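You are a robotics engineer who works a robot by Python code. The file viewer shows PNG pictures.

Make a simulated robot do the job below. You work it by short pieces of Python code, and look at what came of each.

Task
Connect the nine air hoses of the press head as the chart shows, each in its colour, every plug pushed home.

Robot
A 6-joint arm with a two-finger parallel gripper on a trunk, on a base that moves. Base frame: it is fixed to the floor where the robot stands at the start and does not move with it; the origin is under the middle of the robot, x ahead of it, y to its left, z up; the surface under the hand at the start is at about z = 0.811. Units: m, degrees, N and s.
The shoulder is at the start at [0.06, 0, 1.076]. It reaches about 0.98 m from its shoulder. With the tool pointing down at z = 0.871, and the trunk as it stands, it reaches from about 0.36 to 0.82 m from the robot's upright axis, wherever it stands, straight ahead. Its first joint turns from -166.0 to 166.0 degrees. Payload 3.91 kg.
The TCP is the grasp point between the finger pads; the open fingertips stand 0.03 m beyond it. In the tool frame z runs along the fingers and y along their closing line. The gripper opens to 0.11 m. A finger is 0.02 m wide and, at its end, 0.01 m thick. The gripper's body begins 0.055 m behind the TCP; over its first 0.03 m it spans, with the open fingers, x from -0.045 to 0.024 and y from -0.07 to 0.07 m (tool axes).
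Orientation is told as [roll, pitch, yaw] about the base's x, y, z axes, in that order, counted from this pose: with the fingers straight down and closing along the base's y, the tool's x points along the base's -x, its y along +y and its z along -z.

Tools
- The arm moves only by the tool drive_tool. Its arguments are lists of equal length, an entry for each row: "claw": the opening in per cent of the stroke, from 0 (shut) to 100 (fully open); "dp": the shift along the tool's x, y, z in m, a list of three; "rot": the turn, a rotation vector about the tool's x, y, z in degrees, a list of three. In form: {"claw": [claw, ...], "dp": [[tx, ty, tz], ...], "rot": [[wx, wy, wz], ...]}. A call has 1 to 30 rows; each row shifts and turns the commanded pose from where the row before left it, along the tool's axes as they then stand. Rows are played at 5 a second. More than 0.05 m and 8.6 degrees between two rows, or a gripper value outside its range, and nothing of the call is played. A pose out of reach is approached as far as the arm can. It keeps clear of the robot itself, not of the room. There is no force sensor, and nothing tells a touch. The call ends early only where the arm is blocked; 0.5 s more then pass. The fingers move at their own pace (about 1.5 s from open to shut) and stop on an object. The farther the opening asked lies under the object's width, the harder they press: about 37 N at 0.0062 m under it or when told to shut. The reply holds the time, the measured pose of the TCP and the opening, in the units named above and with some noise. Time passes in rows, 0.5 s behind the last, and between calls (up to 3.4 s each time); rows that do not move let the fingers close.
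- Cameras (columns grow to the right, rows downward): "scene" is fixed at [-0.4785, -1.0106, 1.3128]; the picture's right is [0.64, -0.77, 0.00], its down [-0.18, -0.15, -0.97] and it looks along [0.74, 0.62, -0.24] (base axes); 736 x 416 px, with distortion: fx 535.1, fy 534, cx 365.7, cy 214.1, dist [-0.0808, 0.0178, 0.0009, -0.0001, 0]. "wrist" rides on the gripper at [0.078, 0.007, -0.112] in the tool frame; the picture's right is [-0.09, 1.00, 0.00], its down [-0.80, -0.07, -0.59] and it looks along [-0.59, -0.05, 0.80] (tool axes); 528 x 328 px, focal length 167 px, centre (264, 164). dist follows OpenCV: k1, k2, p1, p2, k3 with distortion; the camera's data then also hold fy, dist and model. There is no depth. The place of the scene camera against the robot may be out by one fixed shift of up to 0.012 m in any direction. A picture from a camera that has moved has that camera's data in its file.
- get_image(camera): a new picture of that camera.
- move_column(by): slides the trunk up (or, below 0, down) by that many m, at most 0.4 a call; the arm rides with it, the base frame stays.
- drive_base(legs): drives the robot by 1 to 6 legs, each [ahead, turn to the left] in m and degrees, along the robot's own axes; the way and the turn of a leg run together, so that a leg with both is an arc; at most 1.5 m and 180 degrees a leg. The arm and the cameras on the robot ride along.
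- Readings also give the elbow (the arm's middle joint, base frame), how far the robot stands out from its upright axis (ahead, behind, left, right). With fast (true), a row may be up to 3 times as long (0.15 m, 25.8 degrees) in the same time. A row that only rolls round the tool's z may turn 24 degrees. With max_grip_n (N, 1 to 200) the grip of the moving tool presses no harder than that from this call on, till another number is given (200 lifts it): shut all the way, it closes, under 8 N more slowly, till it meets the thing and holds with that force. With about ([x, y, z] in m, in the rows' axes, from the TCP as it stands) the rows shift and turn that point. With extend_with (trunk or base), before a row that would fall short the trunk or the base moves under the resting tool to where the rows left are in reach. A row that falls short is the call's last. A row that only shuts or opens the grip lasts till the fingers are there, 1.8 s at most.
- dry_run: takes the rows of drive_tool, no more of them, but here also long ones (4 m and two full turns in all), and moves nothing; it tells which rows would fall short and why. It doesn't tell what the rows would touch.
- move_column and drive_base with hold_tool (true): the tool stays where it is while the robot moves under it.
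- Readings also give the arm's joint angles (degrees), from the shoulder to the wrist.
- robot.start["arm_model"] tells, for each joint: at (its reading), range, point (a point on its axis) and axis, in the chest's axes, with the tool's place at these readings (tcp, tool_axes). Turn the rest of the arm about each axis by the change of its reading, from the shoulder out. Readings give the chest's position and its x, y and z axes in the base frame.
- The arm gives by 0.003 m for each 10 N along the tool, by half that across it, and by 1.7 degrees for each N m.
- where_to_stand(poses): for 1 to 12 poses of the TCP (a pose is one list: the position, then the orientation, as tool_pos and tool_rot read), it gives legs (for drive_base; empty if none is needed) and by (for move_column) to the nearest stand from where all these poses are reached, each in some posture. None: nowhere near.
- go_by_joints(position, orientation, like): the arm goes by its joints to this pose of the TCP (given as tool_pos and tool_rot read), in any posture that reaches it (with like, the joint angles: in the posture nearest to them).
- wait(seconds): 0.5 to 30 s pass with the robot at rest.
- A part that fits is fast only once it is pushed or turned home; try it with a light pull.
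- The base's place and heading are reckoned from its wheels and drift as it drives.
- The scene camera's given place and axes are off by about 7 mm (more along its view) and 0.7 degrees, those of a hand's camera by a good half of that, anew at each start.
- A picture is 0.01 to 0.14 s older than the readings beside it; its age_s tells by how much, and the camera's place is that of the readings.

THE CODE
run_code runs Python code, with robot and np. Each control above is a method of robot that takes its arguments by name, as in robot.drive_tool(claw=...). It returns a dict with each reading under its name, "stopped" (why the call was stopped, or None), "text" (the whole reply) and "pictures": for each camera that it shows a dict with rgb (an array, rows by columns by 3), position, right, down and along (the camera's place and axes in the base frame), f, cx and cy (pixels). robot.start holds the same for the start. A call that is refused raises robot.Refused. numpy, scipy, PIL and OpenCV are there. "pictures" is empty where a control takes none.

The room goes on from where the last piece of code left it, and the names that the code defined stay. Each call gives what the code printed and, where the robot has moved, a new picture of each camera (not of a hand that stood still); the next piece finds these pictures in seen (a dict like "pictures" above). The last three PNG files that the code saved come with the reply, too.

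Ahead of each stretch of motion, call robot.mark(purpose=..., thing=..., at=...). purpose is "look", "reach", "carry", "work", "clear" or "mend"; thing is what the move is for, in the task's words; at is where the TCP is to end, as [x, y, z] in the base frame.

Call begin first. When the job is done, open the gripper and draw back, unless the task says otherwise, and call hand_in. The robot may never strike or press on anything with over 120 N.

Request:
begin()

```text
The code runs in /workdir/runs/start0.
time_s: 0.0
tool_pos: [0.3451, 0.1503, 1.2522]
tool_rot: [0.0, 0.0, 0.1]
grip_width: 0.1099
joint angles: [-27.8, -12.5, 0.0, 111.2, 0.0, 81.3, 27.8]
elbow: [0.0137, -0.0263, 1.4753]
trunk travel left (down, up): [-0.501, 0.109]
robot x, y, heading: [0.0019, -0.0022, -0.1]
stands out: [0.397, 0.26, 0.263, 0.263]
chest position: [-0.0004, 0.0, 1.0765]
chest axes: [[1.0, 0.0, 0.0], [0.0, 1.0, 0.0], [0.0, 0.0, 1.0]]
at 0 s; pictures: scene, wrist
```

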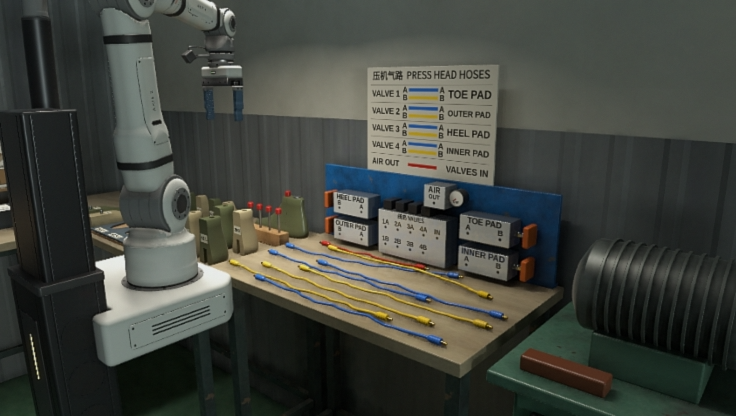

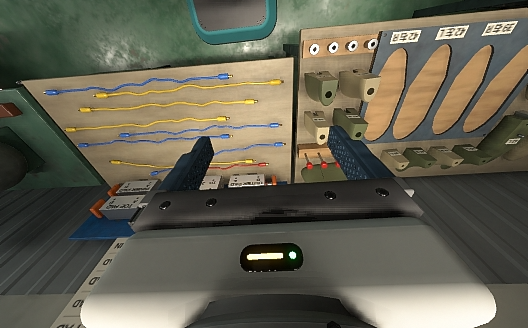

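```python
import cv2, json
from PIL import Image
s=robot.start
for k,v in s.items():
    if k!='pictures': print(k, v)
for c,p in s['pictures'].items():
    print(c,{k:(v if k!='rgb' else v.shape) for k,v in p.items()})
def save(img,name,crop=None,sc=1):
    if crop is not None:
        x0,y0,x1,y1=crop; img=img[y0:y1,x0:x1]
    im=Image.fromarray(img); im=im.resize((int(im.width*sc),int(im.height*sc)),Image.BICUBIC); im.save(name)
S0=s['pictures']['scene']; W0=s['pictures']['wrist']
save(S0['rgb'],'a.png',(310,50,580,300),5)
save(S0['rgb'],'b.png',(210,220,530,370),5)
save(W0['rgb'],'c.png',(20,40,320,250),5)
```

```text
stopped None
text time_s: 0.0
tool_pos: [0.3451, 0.1503, 1.2522]
tool_rot: [0.0, 0.0, 0.1]
grip_width: 0.1099
joint angles: [-27.8, -12.5, 0.0, 111.2, 0.0, 81.3, 27.8]
elbow: [0.0137, -0.0263, 1.4753]
trunk travel left (down, up): [-0.501, 0.109]
robot x, y, heading: [0.0019, -0.0022, -0.1]
stands out: [0.397, 0.26, 0.263, 0.263]
chest position: [-0.0004, 0.0, 1.0765]
chest axes: [[1.0, 0.0, 0.0], [0.0, 1.0, 0.0], [0.0, 0.0, 1.0]]
time_s 0.0
tool_pos [0.3451, 0.1503, 1.2522]
tool_rot [0.0, 0.0, 0.1]
grip_width 0.1099
joint angles [-27.8, -12.5, 0.0, 111.2, 0.0, 81.3, 27.8]
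elbow [0.0137, -0.0263, 1.4753]
trunk travel left (down, up) [-0.501, 0.109]
robot x, y, heading [0.0019, -0.0022, -0.1]
stands out [0.397, 0.26, 0.263, 0.263]
chest position [-0.0004, 0.0, 1.0765]
chest axes [[1.0, 0.0, 0.0], [0.0, 1.0, 0.0], [0.0, 0.0, 1.0]]
arm_model {'at': [-27.85, -12.47, 0.0, 111.19, 0.0, 81.28, 27.85], 'range': [[-164.0, 164.0], [-84.0, 118.0], [0.0, 0.0], [2.0, 147.0], [-164.0, 164.0], [-115.0, 115.0], [-172.0, 172.0]], 'point': [[0.06, 0.0, -0.1598], [0.06, 0.0, 0.0002], [0.0371, -0.0121, 0.1173], [0.0163, -0.0231, 0.3989], [0.1248, 0.0342, 0.4183], [0.3447, 0.1504, 0.3801], [0.3447, 0.1504, 0.3101]], 'axis': [[0.0, 0.0, -1.0], [-0.4671, 0.8842, 0.0], [0.0, 0.0, 0.0], [-0.4671, 0.8842, 0.0], [0.874, 0.4617, -0.1517], [-0.4671, 0.8842, -0.0001], [0.0, -0.0001, -1.0]], 'slides': [False, False, False, False, False, False, False], 'tcp': [0.3447, 0.1504, 0.1751], 'tool_axes': [[-1.0, -0.0001, 0.0], [-0.0001, 1.0, -0.0001], [0.0, -0.0001, -1.0]]}
scene {'position': array([-0.4785, -1.0106,  1.3128]), 'right': array([ 0.643 , -0.7659,  0.    ]), 'down': array([-0.1815, -0.1524, -0.9715]), 'along': array([ 0.7441,  0.6247, -0.237 ]), 'f': 535.1, 'cx': 365.7, 'cy': 214.1, 'fy': 534.0, 'dist': array([-0.0808,  0.0178,  0.0009, -0.0001,  0.    ]), 'model': 'radial', 'age_s': 0.024, 'rgb': (416, 736, 3)}
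wrist {'position': array([0.2676, 0.1573, 1.3614]), 'right': array([8.840e-02, 9.961e-01, 3.000e-04]), 'down': array([ 0.8003, -0.0712,  0.5954]), 'along': array([ 0.593 , -0.0525, -0.8035]), 'f': 167.2, 'cx': 264.0, 'cy': 164.0, 'age_s': 0.025, 'rgb': (328, 528, 3)}
at 0 s; pictures: a.png, b.png, c.png
```

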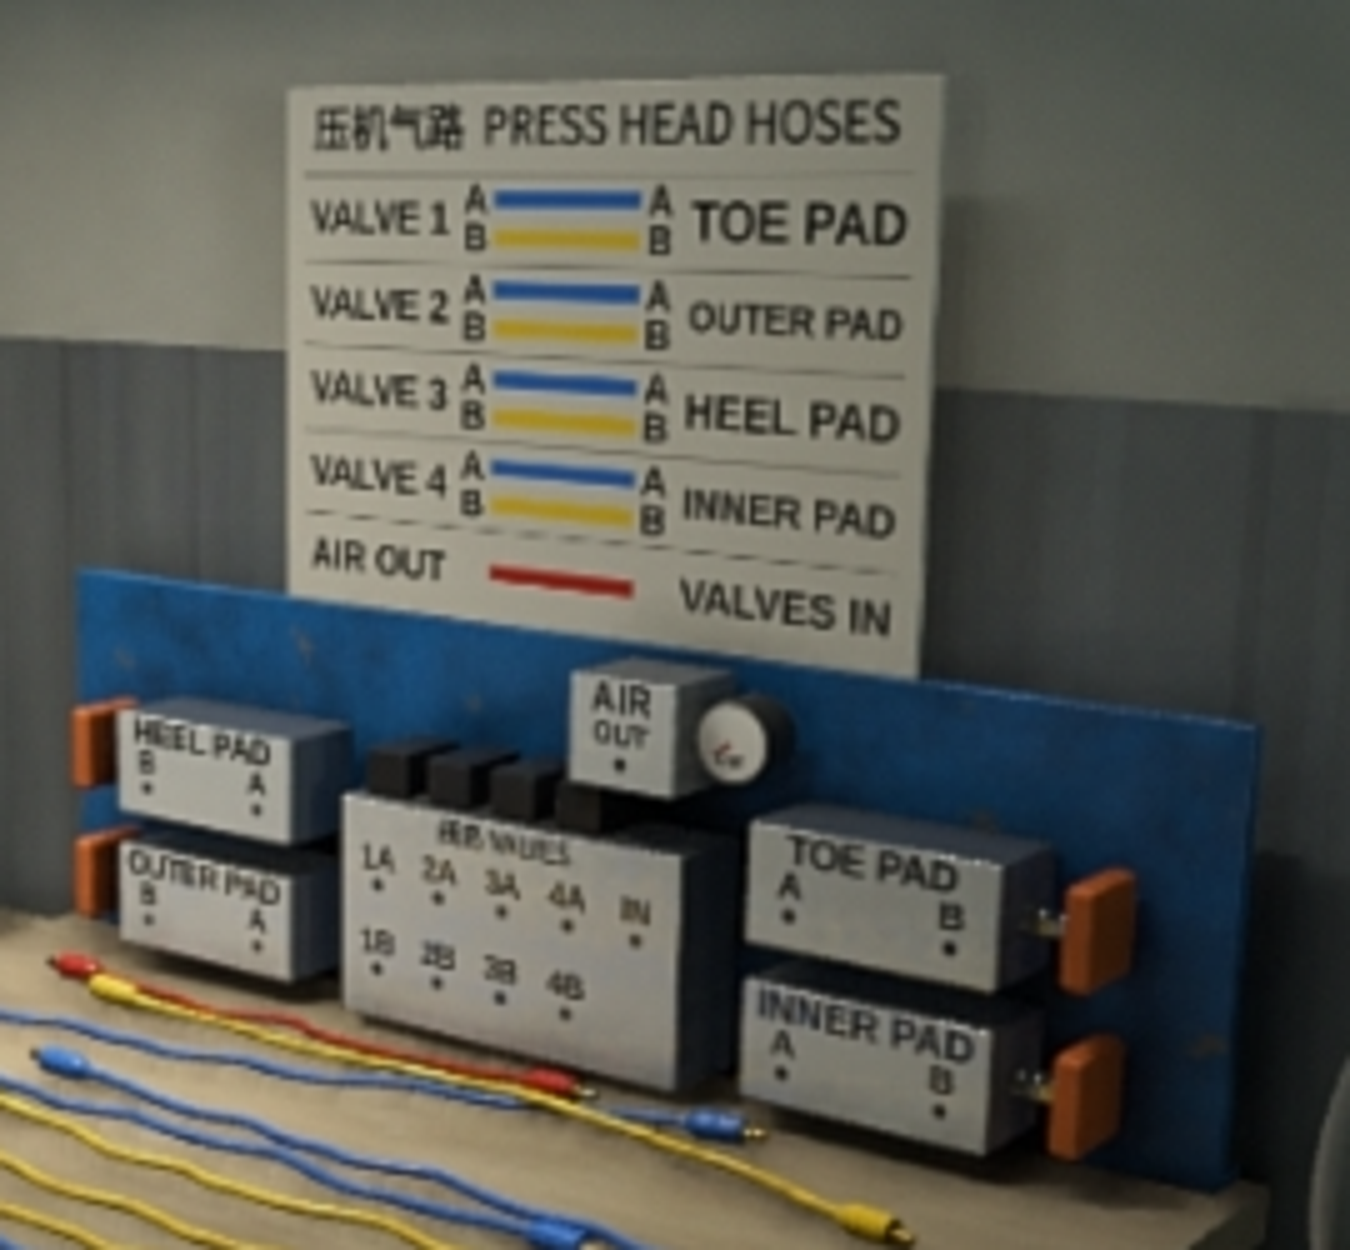

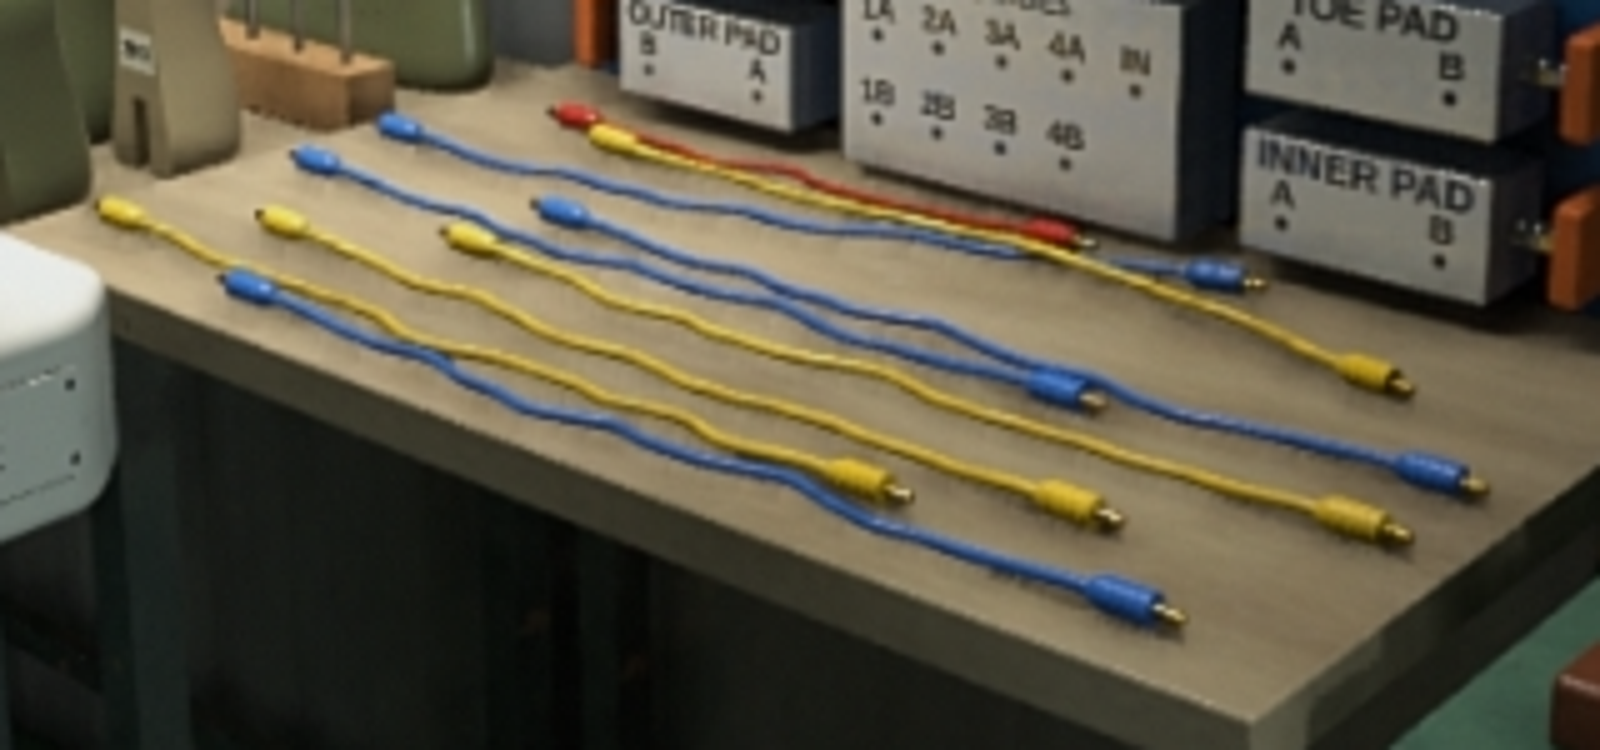

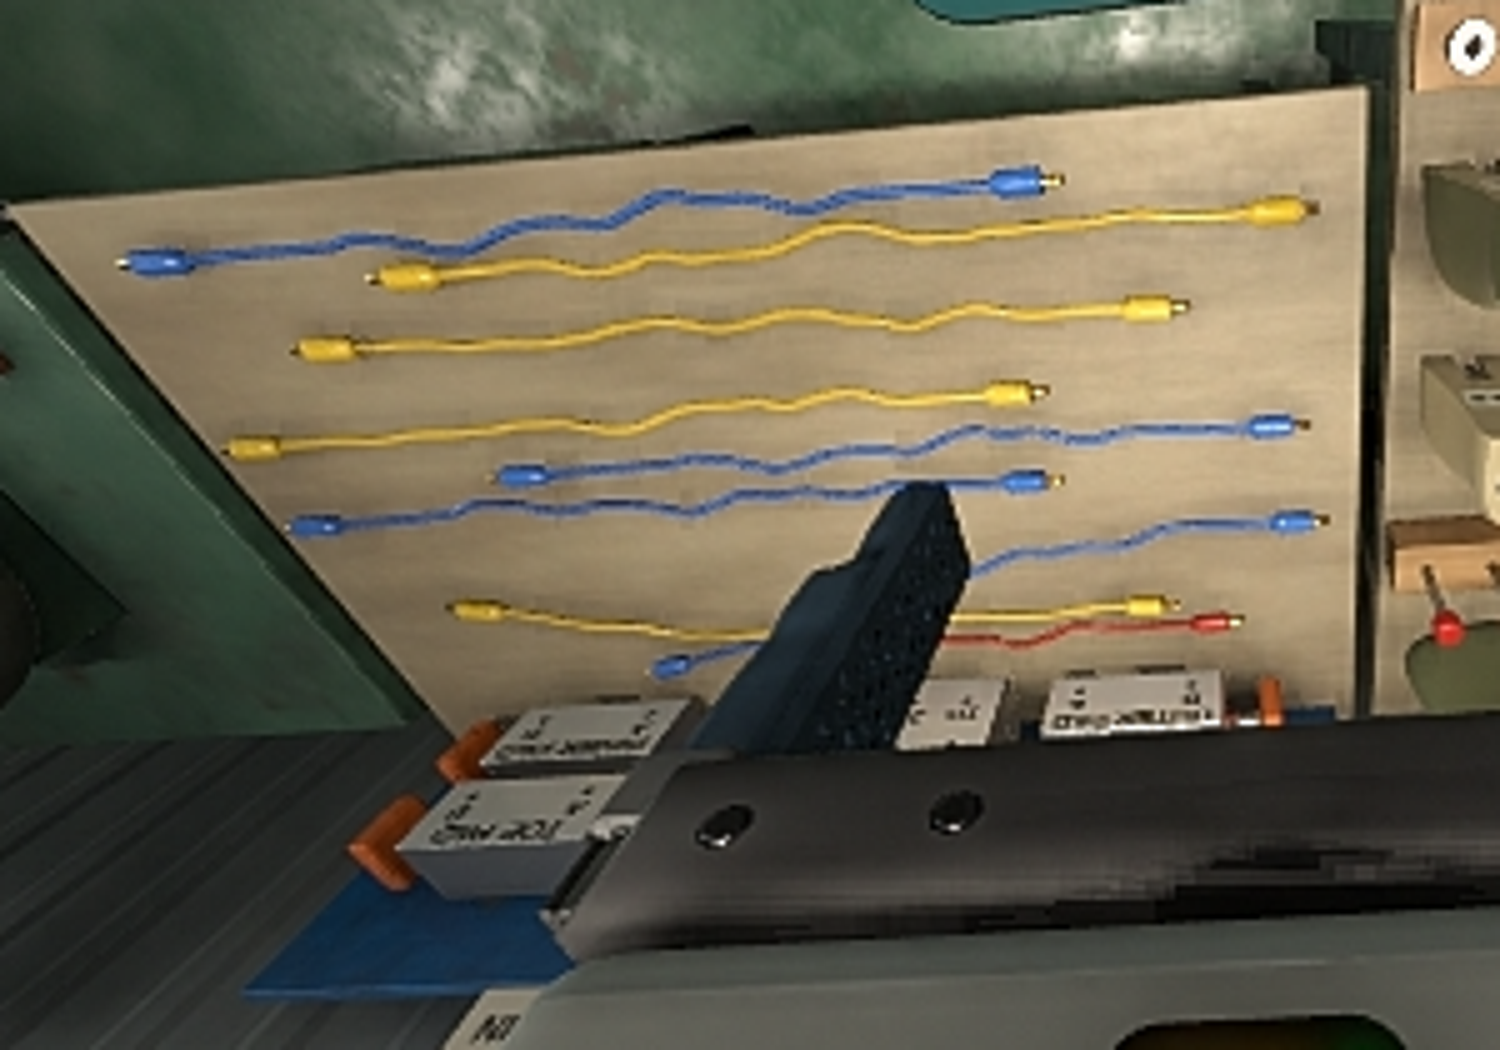

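```python
import time
def avg(cam,n=6):
    ps=[robot.get_image(camera=cam)['pictures'][cam] for i in range(n)]
    p=dict(ps[0]); p['rgb']=np.clip(np.mean([q['rgb'].astype(float) for q in ps],0),0,255).astype(np.uint8)
    for k in ['position','right','down','along']:
        p[k]=np.mean([q[k] for q in ps],0)
    return p
t=time.time()
r=robot.get_image(camera='scene'); print(r['text'])
S0=avg('scene',8); W0=avg('wrist',8)
print(time.time()-t)
def ray(p,uv):
    u,v=uv
    if 'dist' in p:
        K=np.array([[p['f'],0,p['cx']],[0,p.get('fy',p['f']),p['cy']],[0,0,1]])
        x,y=cv2.undistortPoints(np.array([[[u,v]]],float),K,np.array(p['dist']))[0,0]
    else: x,y=(u-p['cx'])/p['f'],(v-p['cy'])/p['f']
    d=x*p['right']+y*p['down']+p['along']; return d/np.linalg.norm(d)
def proj(p,X):
    X=np.atleast_2d(X)-p['position']
    c=np.stack([X@p['right'],X@p['down'],X@p['along']],1)
    x=c[:,0]/c[:,2]; y=c[:,1]/c[:,2]
    if 'dist' in p:
        k1,k2,p1,p2,k3=p['dist']; r2=x*x+y*y; f=1+k1*r2+k2*r2*r2+k3*r2**3
        x,y=x*f+2*p1*x*y+p2*(r2+2*x*x), y*f+p1*(r2+2*y*y)+2*p2*x*y
    return np.stack([p['cx']+p['f']*x,p['cy']+p.get('fy',p['f'])*y],1)
def onplane(p,uv,ax=2,val=0.811):
    d=ray(p,uv); t=(val-p['position'][ax])/d[ax]; return p['position']+t*d
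def tri(obs):
    A=np.zeros((3,3));b=np.zeros(3)
    for p,uv in obs:
        d=ray(p,uv);M=np.eye(3)-np.outer(d,d);A+=M;b+=M@p['position']
    X=np.linalg.solve(A,b); return X,[np.round(proj(p,X)[0]-uv,1) for p,uv in obs]
np.set_printoptions(precision=4,suppress=True,linewidth=160)
# crop coords -> px
def cs(x,y,x0,y0,sc): return (x0+(x+.5)/sc-.5, y0+(y+.5)/sc-.5)
pl={'b1L':((248,287),(1015,182)),'b1R':((1122,598),(158,263)),
'y1L':((122,212),(1278,210)),'y1R':((857,480),(408,276)),
'y2L':((283,221),(1148,308)),'y2R':((1066,503),(328,349)),
'y3L':((470,238),(1008,393)),'y3R':((1350,517),(254,447)),
'b2L':((316,159),(1272,426)),'b2R':((1058,386),(522,476)),
'b3L':((562,210),(1024,482)),'b3R':((1432,473),(315,526)),
'b4L':((400,127),(1292,522)),'b4R':((1213,274),(672,665)),
'y4L':((612,139),(1146,606)),'y4R':((1366,372),(478,611)),
'rL':((576,114),(1212,623))}
for k,(a,b) in pl.items():
    a=cs(*a,210,220,5); b=cs(*b,20,40,5)
    X,e=tri([(S0,a),(W0,b)])
    print(k,X,e,onplane(S0,a,2,.819),onplane(W0,b,2,.819))
save(S0['rgb'],'a.png',(315,160,570,295),6)
save(W0['rgb'],'c.png',(60,150,320,250),6)
```

```text
taken
8.915782690048218
b1L [0.3385 0.033  0.8295] [array([ 0.2, -0.1]), array([ 0.1, -0.2])] [0.3554 0.0556 0.819 ] [0.3404 0.0302 0.819 ]
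b1R [ 0.3383 -0.4977  0.8254] [array([-0.8,  0.7]), array([-0.3,  0.6])] [ 0.3526 -0.4905  0.819 ] [ 0.3376 -0.5029  0.819 ]
y1L [0.3672 0.1809 0.8298] [array([-0.2,  0. ]), array([-0.1,  0.2])] [0.3867 0.2073 0.819 ] [0.3687 0.1817 0.819 ]
y1R [ 0.3582 -0.3499  0.8264] [array([-0.5,  0.4]), array([-0.2,  0.4])] [ 0.3731 -0.3395  0.819 ] [ 0.3583 -0.3555  0.819 ]
y2L [0.4149 0.0983 0.8305] [array([-0.1,  0. ]), array([-0.1,  0.1])] [0.4365 0.1247 0.819 ] [0.4179 0.0971 0.819 ]
y2R [ 0.3963 -0.432   0.8258] [array([-0.7,  0.6]), array([-0.3,  0.5])] [ 0.4121 -0.4233  0.819 ] [ 0.3964 -0.4374  0.819 ]
y3L [ 0.4613 -0.0014  0.8305] [array([-0.3,  0.1]), array([-0.1,  0.2])] [0.4851 0.023  0.819 ] [ 0.4646 -0.0043  0.819 ]
y3R [ 0.4564 -0.5331  0.8265] [array([-1.1,  1.1]), array([-0.6,  0.8])] [ 0.4773 -0.5248  0.819 ] [ 0.4564 -0.5384  0.819 ]
b2L [0.4994 0.1703 0.8308] [array([-0.2,  0.1]), array([-0.1,  0.2])] [0.5244 0.1993 0.819 ] [0.5038 0.171  0.819 ]
b2R [ 0.4936 -0.3602  0.8278] [array([-1.1,  1. ]), array([-0.5,  0.9])] [ 0.5182 -0.3467  0.819 ] [ 0.4942 -0.365   0.819 ]
b3L [ 0.5266 -0.0062  0.8302] [array([-0.4,  0.3]), array([-0.2,  0.4])] [0.5524 0.0179 0.819 ] [ 0.5306 -0.0087  0.819 ]
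b3R [ 0.5198 -0.5388  0.8255] [array([-1.1,  1.2]), array([-0.6,  0.8])] [ 0.5406 -0.5313  0.819 ] [ 0.5196 -0.5423  0.819 ]
b4L [0.575  0.1807 0.8306] [array([-0.3,  0.2]), array([-0.2,  0.3])] [0.6024 0.21   0.819 ] [0.5805 0.1817 0.819 ]
b4R [ 0.6693 -0.3378  0.8279] [array([-0.9,  1.1]), array([-0.5,  0.8])] [ 0.6995 -0.3229  0.819 ] [ 0.6717 -0.3419  0.819 ]
y4L [0.6408 0.064  0.8302] [array([-0.4,  0.3]), array([-0.2,  0.4])] [0.6701 0.0902 0.819 ] [0.6467 0.063  0.819 ]
y4R [ 0.6019 -0.4633  0.8276] [array([-0.8,  1. ]), array([-0.4,  0.7])] [ 0.6278 -0.4521  0.819 ] [ 0.6043 -0.4696  0.819 ]
rL [0.6607 0.1138 0.8317] [array([-0.5,  0.3]), array([-0.2,  0.4])] [0.6944 0.145  0.819 ] [0.6682 0.1137 0.819 ]
at 0 s; pictures: a.png, c.png
```

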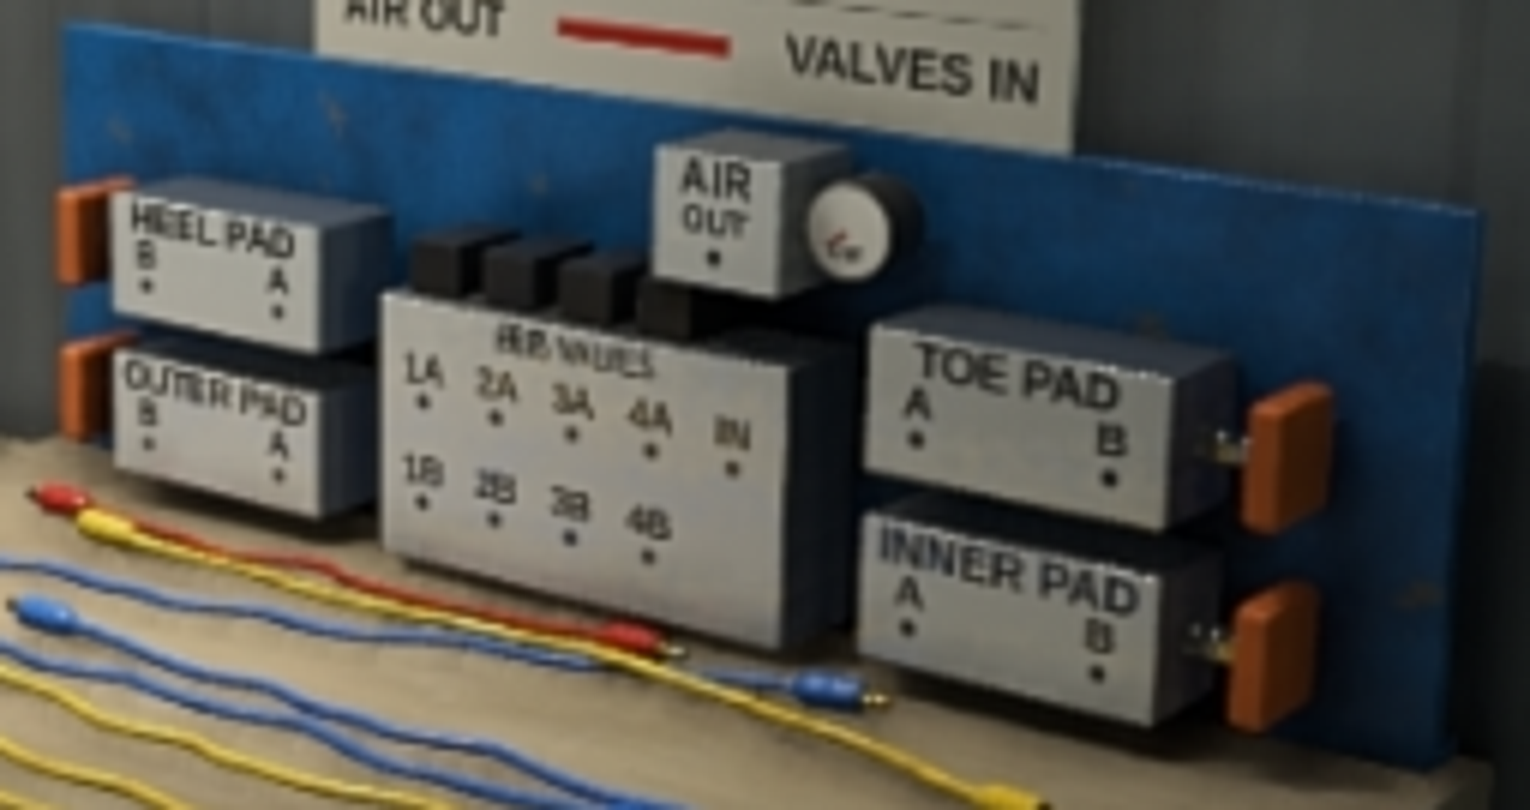

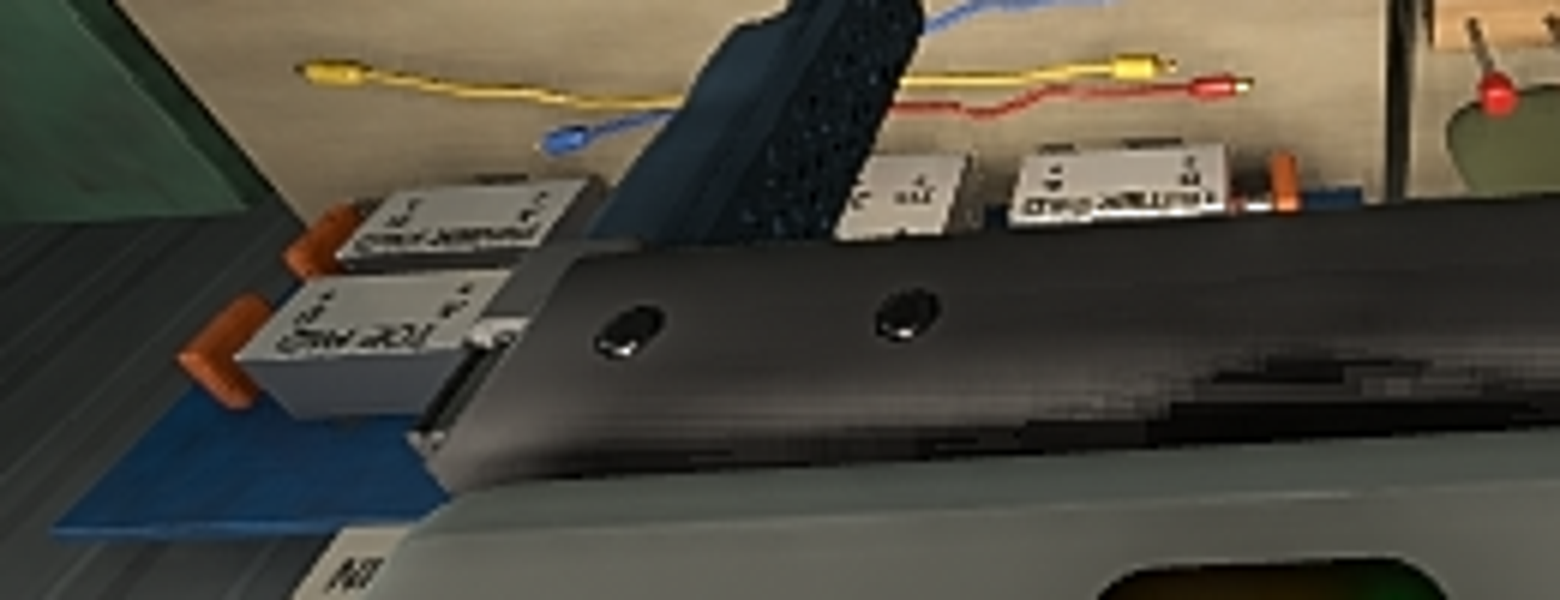

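```python
ports_s={'heelB':(147,286),'heelA':(277,312),'outerB':(148,443),'outerA':(279,476),'1A':(423,401),'2A':(496,417),'3A':(572,434),'4A':(651,451),'IN':(733,469),
'1B':(422,502),'2B':(494,519),'3B':(570,537),'4B':(649,556),'air':(714,258),'toeA':(916,438),'toeB':(1109,478),'innerA':(908,628),'innerB':(1098,673)}
ports_s={k:np.array(cs(*v,315,160,6)) for k,v in ports_s.items()}
def refine(img,uv,r=2):
    g=img.astype(float).mean(2); u,v=np.round(uv).astype(int)
    P=g[v-r:v+r+1,u-r:u+r+1]; bg=np.percentile(P,75); w=np.clip(bg-P-0.1*(bg-P.min()),0,None)
    yy,xx=np.mgrid[v-r:v+r+1,u-r:u+r+1]; return np.array([(w*xx).sum(),(w*yy).sum()])/w.sum()
for k in ports_s:
    q=refine(S0['rgb'],ports_s[k]); print(k,ports_s[k],q); ports_s[k]=q
pw={'toeB':(327,297),'toeA':(465,289),'innerB':(411,203),'innerA':(542,196),'outerA':(1056,168),'outerB':(1189,160),'1B':(923,180)}
for k,v in pw.items():
    print(k,tri([(S0,ports_s[k]),(W0,np.array(cs(*v,60,150,6)))]))
for k in ports_s: print(k,onplane(S0,ports_s[k],0,0.735))
print(onplane(S0,cs(636,637,315,160,6),2,.83))
```

```text
heelB [339.0833 207.25  ] [338.9371 207.1457]
heelA [360.75   211.5833] [360.8349 211.5301]
outerB [339.25   233.4167] [339.2563 233.5227]
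outerA [361.0833 238.9167] [360.9658 238.8559]
1A [385.0833 226.4167] [385.0814 226.4574]
2A [397.25   229.0833] [397.1417 229.1455]
3A [409.9167 231.9167] [409.8284 231.919 ]
4A [423.0833 234.75  ] [423.0254 234.7064]
IN [436.75 237.75] [436.6329 237.743 ]
1B [384.9167 243.25  ] [384.9569 243.2016]
2B [396.9167 246.0833] [396.9058 246.168 ]
3B [409.5833 249.0833] [409.5725 249.1664]
4B [422.75 252.25] [422.5962 252.3779]
air [433.5833 202.5833] [433.453  202.5916]
toeA [467.25   232.5833] [467.2203 232.7935]
toeB [499.4167 239.25  ] [499.4328 239.261 ]
innerA [465.9167 264.25  ] [465.7902 264.2381]
innerB [497.5833 271.75  ] [497.369 271.879]
toeB (array([ 0.6995, -0.4501,  0.9369]), [array([-0.9,  1.5]), array([-0.8,  1.1])])
toeA (array([ 0.6998, -0.3593,  0.9372]), [array([-0.9,  1.4]), array([-0.7,  1.1])])
innerB (array([ 0.6977, -0.451 ,  0.8526]), [array([-1. ,  1.3]), array([-0.6,  0.9])])
innerA (array([ 0.7008, -0.3586,  0.8514]), [array([-1. ,  1.3]), array([-0.6,  1. ])])
outerA (array([0.703 , 0.0026, 0.8539]), [array([-0.7,  0.6]), array([-0.3,  0.6])])
outerB (array([0.7033, 0.0925, 0.8544]), [array([-0.7,  0.5]), array([-0.3,  0.6])])
1B (array([ 0.7038, -0.0884,  0.8569]), [array([-0.8,  0.8]), array([-0.4,  0.8])])
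heelB [0.735  0.1191 0.9317]
heelA [0.735  0.0277 0.9314]
outerB [0.735  0.1192 0.8445]
outerA [0.735  0.0274 0.844 ]
1A [ 0.735  -0.067   0.9002]
2A [ 0.735  -0.1117  0.8998]
3A [ 0.735  -0.1571  0.8995]
4A [ 0.735  -0.2026  0.8995]
IN [ 0.735  -0.2479  0.8991]
1B [ 0.735  -0.0671  0.8482]
2B [ 0.735  -0.1118  0.8477]
3B [ 0.735  -0.1575  0.8477]
4B [ 0.735  -0.2028  0.8473]
air [ 0.735  -0.234   0.9968]
toeA [ 0.735  -0.3424  0.9303]
toeB [ 0.735  -0.4356  0.93  ]
innerA [ 0.735  -0.3427  0.8426]
innerB [ 0.735  -0.4357  0.8422]
[ 0.6773 -0.2359  0.83  ]
at 0 s; pictures: none, as the robot has not moved
```

```python
from scipy.spatial.transform import Rotation as Rot
R0=np.diag([-1.,1,-1])
def Rof(rpy): return Rot.from_euler('xyz',rpy,degrees=True).as_matrix()@R0
for i in range(4):
    r=robot.get_image(camera='wrist'); p=r['pictures']['wrist']; print(p['position'],p['along'],p['right'],[k for k in r])
S0b=avg('scene',16)
img=S0b['rgb']
x0,y0,sc=160,0,8
big=cv2.resize(img[0:130,160:270],None,fx=sc,fy=sc,interpolation=cv2.INTER_CUBIC)
big=np.clip((big/255.)**0.6*255,0,255).astype(np.uint8)
P=np.array([0.3447,0.1504,1.2516]);R=Rof([0,0,0])
for q in [(0,0,0),(0,.055,.03),(0,-.055,.03),(-.045,.07,-.055),(-.045,-.07,-.055),(.024,.07,-.055),(.024,-.07,-.055),(-.045,.07,-.085),(-.045,-.07,-.085),(.024,.07,-.085),(.024,-.07,-.085),(.078,.007,-.112)]:
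    u=proj(S0,P+R@np.array(q))[0]; cv2.circle(big,(int((u[0]-x0+.5)*sc),int((u[1]-y0+.5)*sc)),3,(255,0,0),-1)
Image.fromarray(big).save('a.png')
save(np.clip((W0['rgb']/255.)**0.6*255,0,255).astype(np.uint8),'b.png',(100,100,440,260),4.5)
print(help(robot.drive_tool))
```

```text
[0.2676 0.1573 1.3614] [ 0.593  -0.0525 -0.8035] [0.0884 0.9961 0.0003] ['stopped', 'text', 'taken', 'pictures']
[0.2676 0.1573 1.3614] [ 0.593  -0.0525 -0.8035] [0.0884 0.9961 0.0003] ['stopped', 'text', 'taken', 'pictures']
[0.2676 0.1573 1.3614] [ 0.593  -0.0525 -0.8035] [0.0884 0.9961 0.0003] ['stopped', 'text', 'taken', 'pictures']
[0.2676 0.1573 1.3614] [ 0.593  -0.0525 -0.8035] [0.0884 0.9961 0.0003] ['stopped', 'text', 'taken', 'pictures']
Help on function call in module __main__:

call(**given)

None
at 0 s; pictures: a.png, b.png
```

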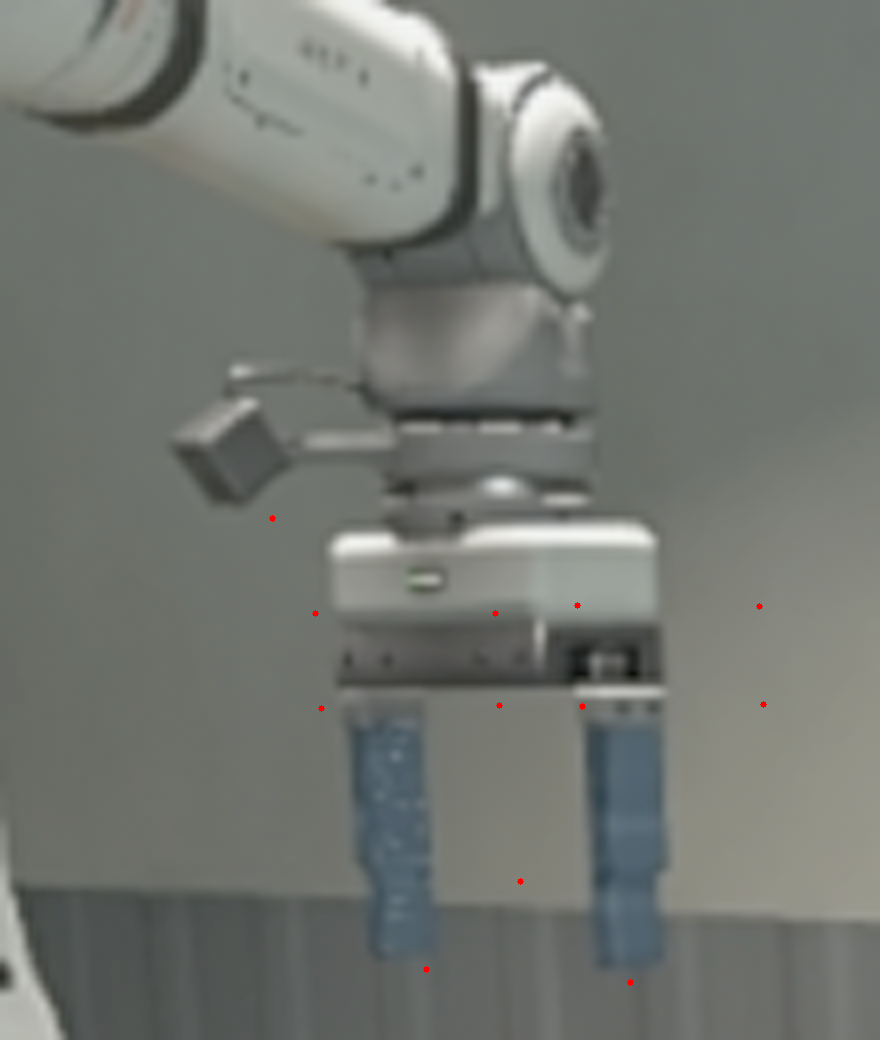

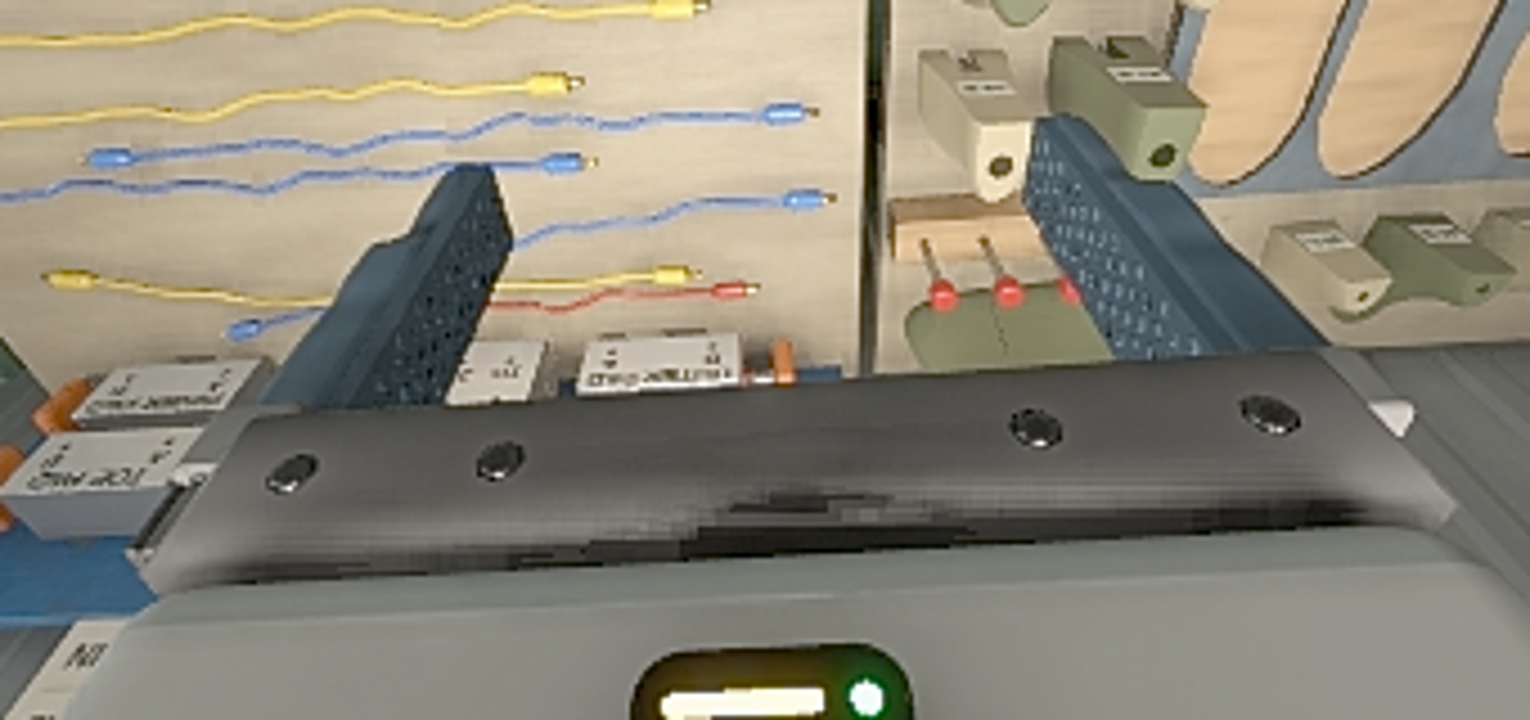

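```python
from scipy.optimize import least_squares
from scipy.spatial.transform import Slerp
AM=robot.start['arm_model']
def fk(q,chest=np.array([0,0,1.0765])):
    T=np.eye(4)
    pts=[]
    for i in range(7):
        a=np.array(AM['axis'][i]); p=np.array(AM['point'][i])
        pts.append(T[:3,:3]@p+T[:3,3]+chest)
        if np.linalg.norm(a)<.5: continue
        Rr=Rot.from_rotvec(a/np.linalg.norm(a)*np.radians(q[i]-AM['at'][i])).as_matrix()
        M=np.eye(4);M[:3,:3]=Rr;M[:3,3]=p-Rr@p;T=T@M
    return T[:3,:3]@np.array(AM['tcp'])+T[:3,3]+chest, T[:3,:3]@np.array(AM['tool_axes']).T, pts
def ik(P,R,q0,cz=1.0765):
    idx=[0,1,3,4,5,6]
    def f(x):
        q=np.zeros(7);q[idx]=x;p,r,_=fk(q,np.array([0,0,cz]))
        return np.r_[(p-P)*1000,np.degrees(Rot.from_matrix(r@R.T).as_rotvec())*3]
    s=least_squares(f,np.array(q0)[idx]);q=np.zeros(7);q[idx]=s.x;return q,np.abs(s.fun).max()
TH=30.
def Rg(yaw,th=TH): return Rof([0,-th,yaw])
GZ=0.026
for cz in (1.0765,0.98,0.9):
  print('chest',cz)
  for n,G,yaw in [('innerB',(0.685,-0.45,0.85),0),('toeB',(0.685,-0.45,0.935),0),('4B',(0.685,-.22,.85),0),('air',(0.685,-.255,1.0),0),('outerA',(0.685,0,.85),0),('heelA',(0.685,0,.935),0),('heelB',(0.685,0.09,.935),0),('y4R',(.6,-.463,.82),-90),('b3R',(.52,-.54,.82),-90),('b1L',(.338,.033,.82),90),('y1L',(.367,.18,.82),90),('b4L',(.575,.18,.82),90),('b1R',(.338,-.498,.82),-90)]:
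    R=Rg(yaw);P=np.array(G)-R[:,2]*GZ
    az=np.degrees(np.arctan2(P[1],P[0]-.06))
    q,e=ik(P,R,[-az,40,0,90,0,40,az-yaw],cz);print(n,np.round(q,0),round(e,2))
r=robot.dry_run(claw=[100],dp=[[0.05,0,0]],rot=[[0,0,8]]);print(r['text'])
```

```text
chest 1.0765
innerB [ 41.  60.   0.  68.  36.  34. -68.] 0.0
toeB [ 41.  53.   0.  68.  31.  41. -62.] 0.0
4B [ 23.  45.   0. 100.  58.  13. -78.] 0.0
air [ 27.  33.   0.  94.  28.  29. -48.] 0.0
outerA [ -0.  41.   0. 109.  -1.  -0.   1.] 0.0
heelA [ -0.  32.   0. 108.   0.  10.  -0.] 0.0
heelB [-10.  33.   0. 107. -25.  12.  33.] 0.0
y4R [ 33.  58.   0.  78. -46.  36.  93.] 0.0
b3R [ 43.  56.   0.  83. -49.  29.  88.] 0.0
b1L [  17.   33.    0.  147.   73.   30. -180.] 0.0
y1L [ -12.   34.    0.  143.   96.   29. -173.] 0.0
b4L [  -7.   46.    0.  106.   55.   37. -130.] 0.0
b1R [ 54.  42.   0. 115.  82. -17. -49.] 0.0
chest 0.98
innerB [ 41.  52.   0.  67.  30.  42. -61.] 0.0
toeB [ 41.  47.   0.  63.  26.  50. -55.] 0.0
4B [ 23.  36.   0.  99.  34.  21. -53.] 0.0
air [ 27.  27.   0.  87.  20.  40. -39.] 0.0
outerA [ -0.  31.   0. 108.   0.  11.   0.] 0.0
heelA [ -0.  23.   0. 104.   0.  22.   0.] 0.0
heelB [-10.  24.   0. 103. -13.  24.  20.] 0.0
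y4R [ 33.  49.   0.  79. -39.  42.  84.] 0.0
b3R [ 43.  47.   0.  83. -39.  36.  77.] 0.0
b1L [  17.   14.    0.  147.   49.   39. -151.] 0.0
y1L [ -12.   16.    0.  143.   67.   32. -140.] 0.0
b4L [  -7.   35.    0.  107.   45.   44. -118.] 0.0
b1R [ 54.  30.   0. 116. -63.  19.  94.] 0.0
chest 0.9
innerB [ 41.  47.   0.  63.  26.  49. -55.] 0.0
toeB [ 41.  45.   0.  55.  23.  59. -49.] 0.0
4B [ 23.  29.   0.  95.  24.  29. -41.] 0.0
air [ 27.  25.   0.  79.  17.  51. -34.] 0.0
outerA [ -0.  24.   0. 105.   0.  22.   0.] 0.0
heelA [-0. 18.  0. 98.  0. 33.  0.] 0.0
heelB [-10.  19.   0.  97.  -9.  34.  16.] 0.0
y4R [ 33.  43.   0.  76. -34.  49.  77.] 0.0
b3R [ 43.  41.   0.  80. -33.  42.  69.] 0.0
b1L [  17.    1.    0.  144.   38.   51. -135.] 0.0
y1L [ -12.    4.    0.  140.   49.   41. -117.] 0.0
b4L [  -7.   27.    0.  104.   39.   52. -109.] 0.0
b1R [ 54.  22.   0. 113. -42.  26.  72.] 0.0
every row is in reach
at 0 s; pictures: scene, wrist
```

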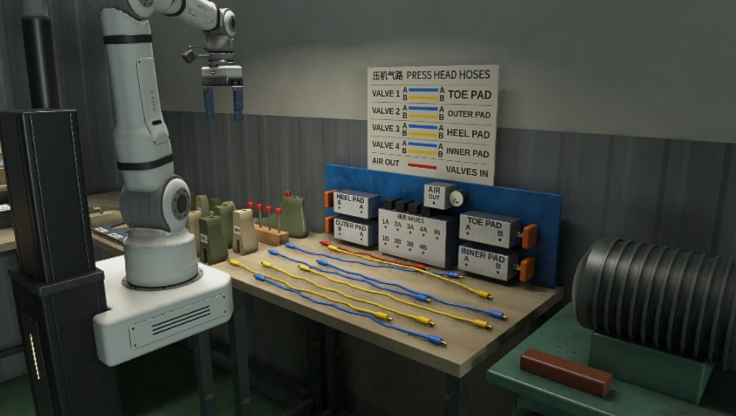

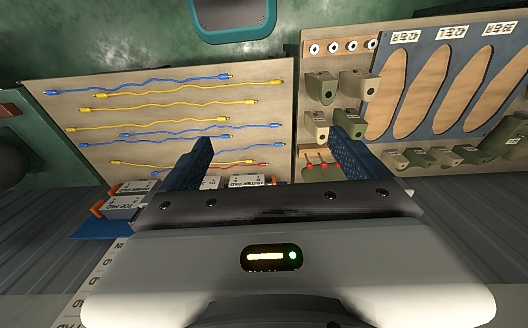

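```python
LOG=[]; PICS=[]
CMD={'P':np.array([0.3447,0.1504,1.2516]),'R':Rof([0,0,0]),'claw':100.}
def rpy(R): return Rot.from_matrix(R@R0.T).as_euler('xyz',degrees=True)
def report(r,quiet=False):
    global LAST
    LAST=r
    P=np.array(r['tool_pos']);R=Rof(r['tool_rot'])
    LOG.append((CMD['P'].copy(),CMD['R'].copy(),r))
    if not quiet: print('t',r['time_s'],'pos',P,'rot',r['tool_rot'],'w',r['grip_width'],'| meas-cmd mm',np.round((P-CMD['P'])*1000,1),'deg',np.round(np.degrees(Rot.from_matrix(R@CMD['R'].T).as_rotvec()),2),'stopped',r['stopped'],'q',r['joint angles'],'chest',r['chest position'])
def poses2rows(poses):
    P,R=CMD['P'].copy(),CMD['R'].copy();rows={'claw':[],'dp':[],'rot':[]}
    for p,r,c in poses:
        rows['dp'].append([float(x) for x in R.T@(p-P)]); rows['rot'].append([float(x) for x in np.degrees(Rot.from_matrix(R.T@r).as_rotvec())]); rows['claw'].append(float(np.clip(c,0,100)))
        P,R=p,r
    return rows
def play(poses,**kw):
    r=None
    for i in range(0,len(poses),30):
        ch=poses[i:i+30]
        r=robot.drive_tool(**poses2rows(ch),**kw)
        CMD['P'],CMD['R'],CMD['claw']=ch[-1][0].copy(),ch[-1][1].copy(),ch[-1][2]
        report(r)
        if r['stopped']: print(r['text']); break
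    return r
def Gof(P,R): return P+R[:,2]*GZ
def Pof(G,R): return np.array(G,float)-R[:,2]*GZ
def plan(wps,v=0.035,w=7.5,blend=0.03,ease=True):
    # wps: list of (G, [roll,pitch,yaw], claw); smooth path of the grip point G
    pts=[np.r_[Gof(CMD['P'],CMD['R']),rpy(CMD['R']),CMD['claw']]]
    for G,a,c in wps: pts.append(np.r_[G,a,pts[-1][6] if c is None else c])
    pts=np.array(pts)
    def cost(a,b): return max(np.linalg.norm(b[:3]-a[:3])/v,np.linalg.norm(b[3:6]-a[3:6])/w,1e-3)
    L=np.r_[0,np.cumsum([cost(a,b) for a,b in zip(pts[:-1],pts[1:])])]
    def lin(s): return np.array([np.interp(s,L,pts[:,k]) for k in range(7)])
    def f(s):
        for i in range(1,len(L)-1):
            b=min(blend/v,0.45*(L[i]-L[i-1]),0.45*(L[i+1]-L[i]))
            if abs(s-L[i])<b:
                t=(s-L[i]+b)/(2*b); return (1-t)**2*lin(L[i]-b)+2*t*(1-t)*pts[i]+t*t*lin(L[i]+b)
        return lin(s)
    n=int(np.ceil(L[-1]))+(2 if ease else 0); n=max(n,1)
    wt=np.ones(n)
    if ease and n>=4: wt[0]=wt[-1]=0.35; wt[1]=wt[-2]=0.75
    ss=np.cumsum(wt)/wt.sum()*L[-1]
    out=[]
    for s in ss:
        x=f(s);R=Rof(x[3:6]);out.append((Pof(x[:3],R),R,x[6]))
    return out
def go(wps,**kw):
    mg={k:kw.pop(k) for k in list(kw) if k=='max_grip_n'}
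    return play(plan(wps,**kw),**mg)
def snap(tag,n=4,scene=False):
    p=avg('wrist',n); p['tag']=tag; p['cP']=CMD['P'].copy(); p['cR']=CMD['R'].copy(); p['mP']=np.array(LAST['tool_pos']); p['mR']=Rof(LAST['tool_rot']); p['w']=LAST['grip_width']; p['q']=LAST['joint angles']
    PICS.append(p)
    C=np.stack([p['right'],p['down'],p['along']],1)
    print('pic',len(PICS)-1,tag,'cam in cmd tool',p['cR'].T@(p['position']-p['cP']),'in meas tool',p['mR'].T@(p['position']-p['mP']))
    return p
LAST=robot.start
W0.update(tag='start',cP=CMD['P'].copy(),cR=CMD['R'].copy(),mP=np.array(LAST['tool_pos']),mR=Rof(LAST['tool_rot']),w=.11,q=LAST['joint angles']);PICS.append(W0)
robot.mark(purpose='reach',thing='yellow hose, right plug',at=[0.60,-0.45,0.845])
r=robot.move_column(by=-0.16); CMD['P'][2]-=0.16; report(r); print(r['text'])
snap('lowered')
go([((0.49,0.02,1.04),(0,-30,0),40)])
p=snap('way1')
save(p['rgb'],'a.png',None,3)
save(PICS[1]['rgb'],'b.png',None,3)
```

```text
t 2.5 pos [0.3438 0.1515 1.0916] rot [0.0, 0.0, 0.1] w 0.1099 | meas-cmd mm [-0.9  1.1 -0. ] deg [0.  0.  0.1] stopped None q [-27.9, -12.4, 0.0, 111.2, 0.0, 81.3, 27.9] chest [0.001, -0.0001, 0.9163]
time_s: 2.5
tool_pos: [0.3438, 0.1515, 1.0916]
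tool_rot: [0.0, 0.0, 0.1]
grip_width: 0.1099
joint angles: [-27.9, -12.4, 0.0, 111.2, 0.0, 81.3, 27.9]
elbow: [0.0178, -0.0242, 1.3173]
trunk travel left (down, up): [-0.341, 0.269]
robot x, y, heading: [0.0019, -0.0022, -0.1]
stands out: [0.397, 0.26, 0.263, 0.263]
chest position: [0.001, -0.0001, 0.9163]
chest axes: [[1.0, 0.0, 0.0], [0.0, 1.0, -0.0001], [0.0, 0.0001, 1.0]]
pic 1 lowered cam in cmd tool [ 0.0776  0.0061 -0.1127] in meas tool [ 0.0767  0.0051 -0.1127]
t 4.5 pos [0.477  0.0204 1.0619] rot [-0.3, -29.8, 0.3] w 0.0442 | meas-cmd mm [ 0.   0.4 -0.6] deg [-0.26  0.2   0.15] stopped None q [-3.6, -12.4, 0.0, 120.0, -2.7, 42.5, 4.9] chest [0.0011, -0.0, 0.9162]
pic 2 way1 cam in cmd tool [ 0.0765  0.006  -0.1108] in meas tool [ 0.0765  0.0057 -0.111 ]
at 4 s; pictures: scene, wrist, a.png, b.png
```

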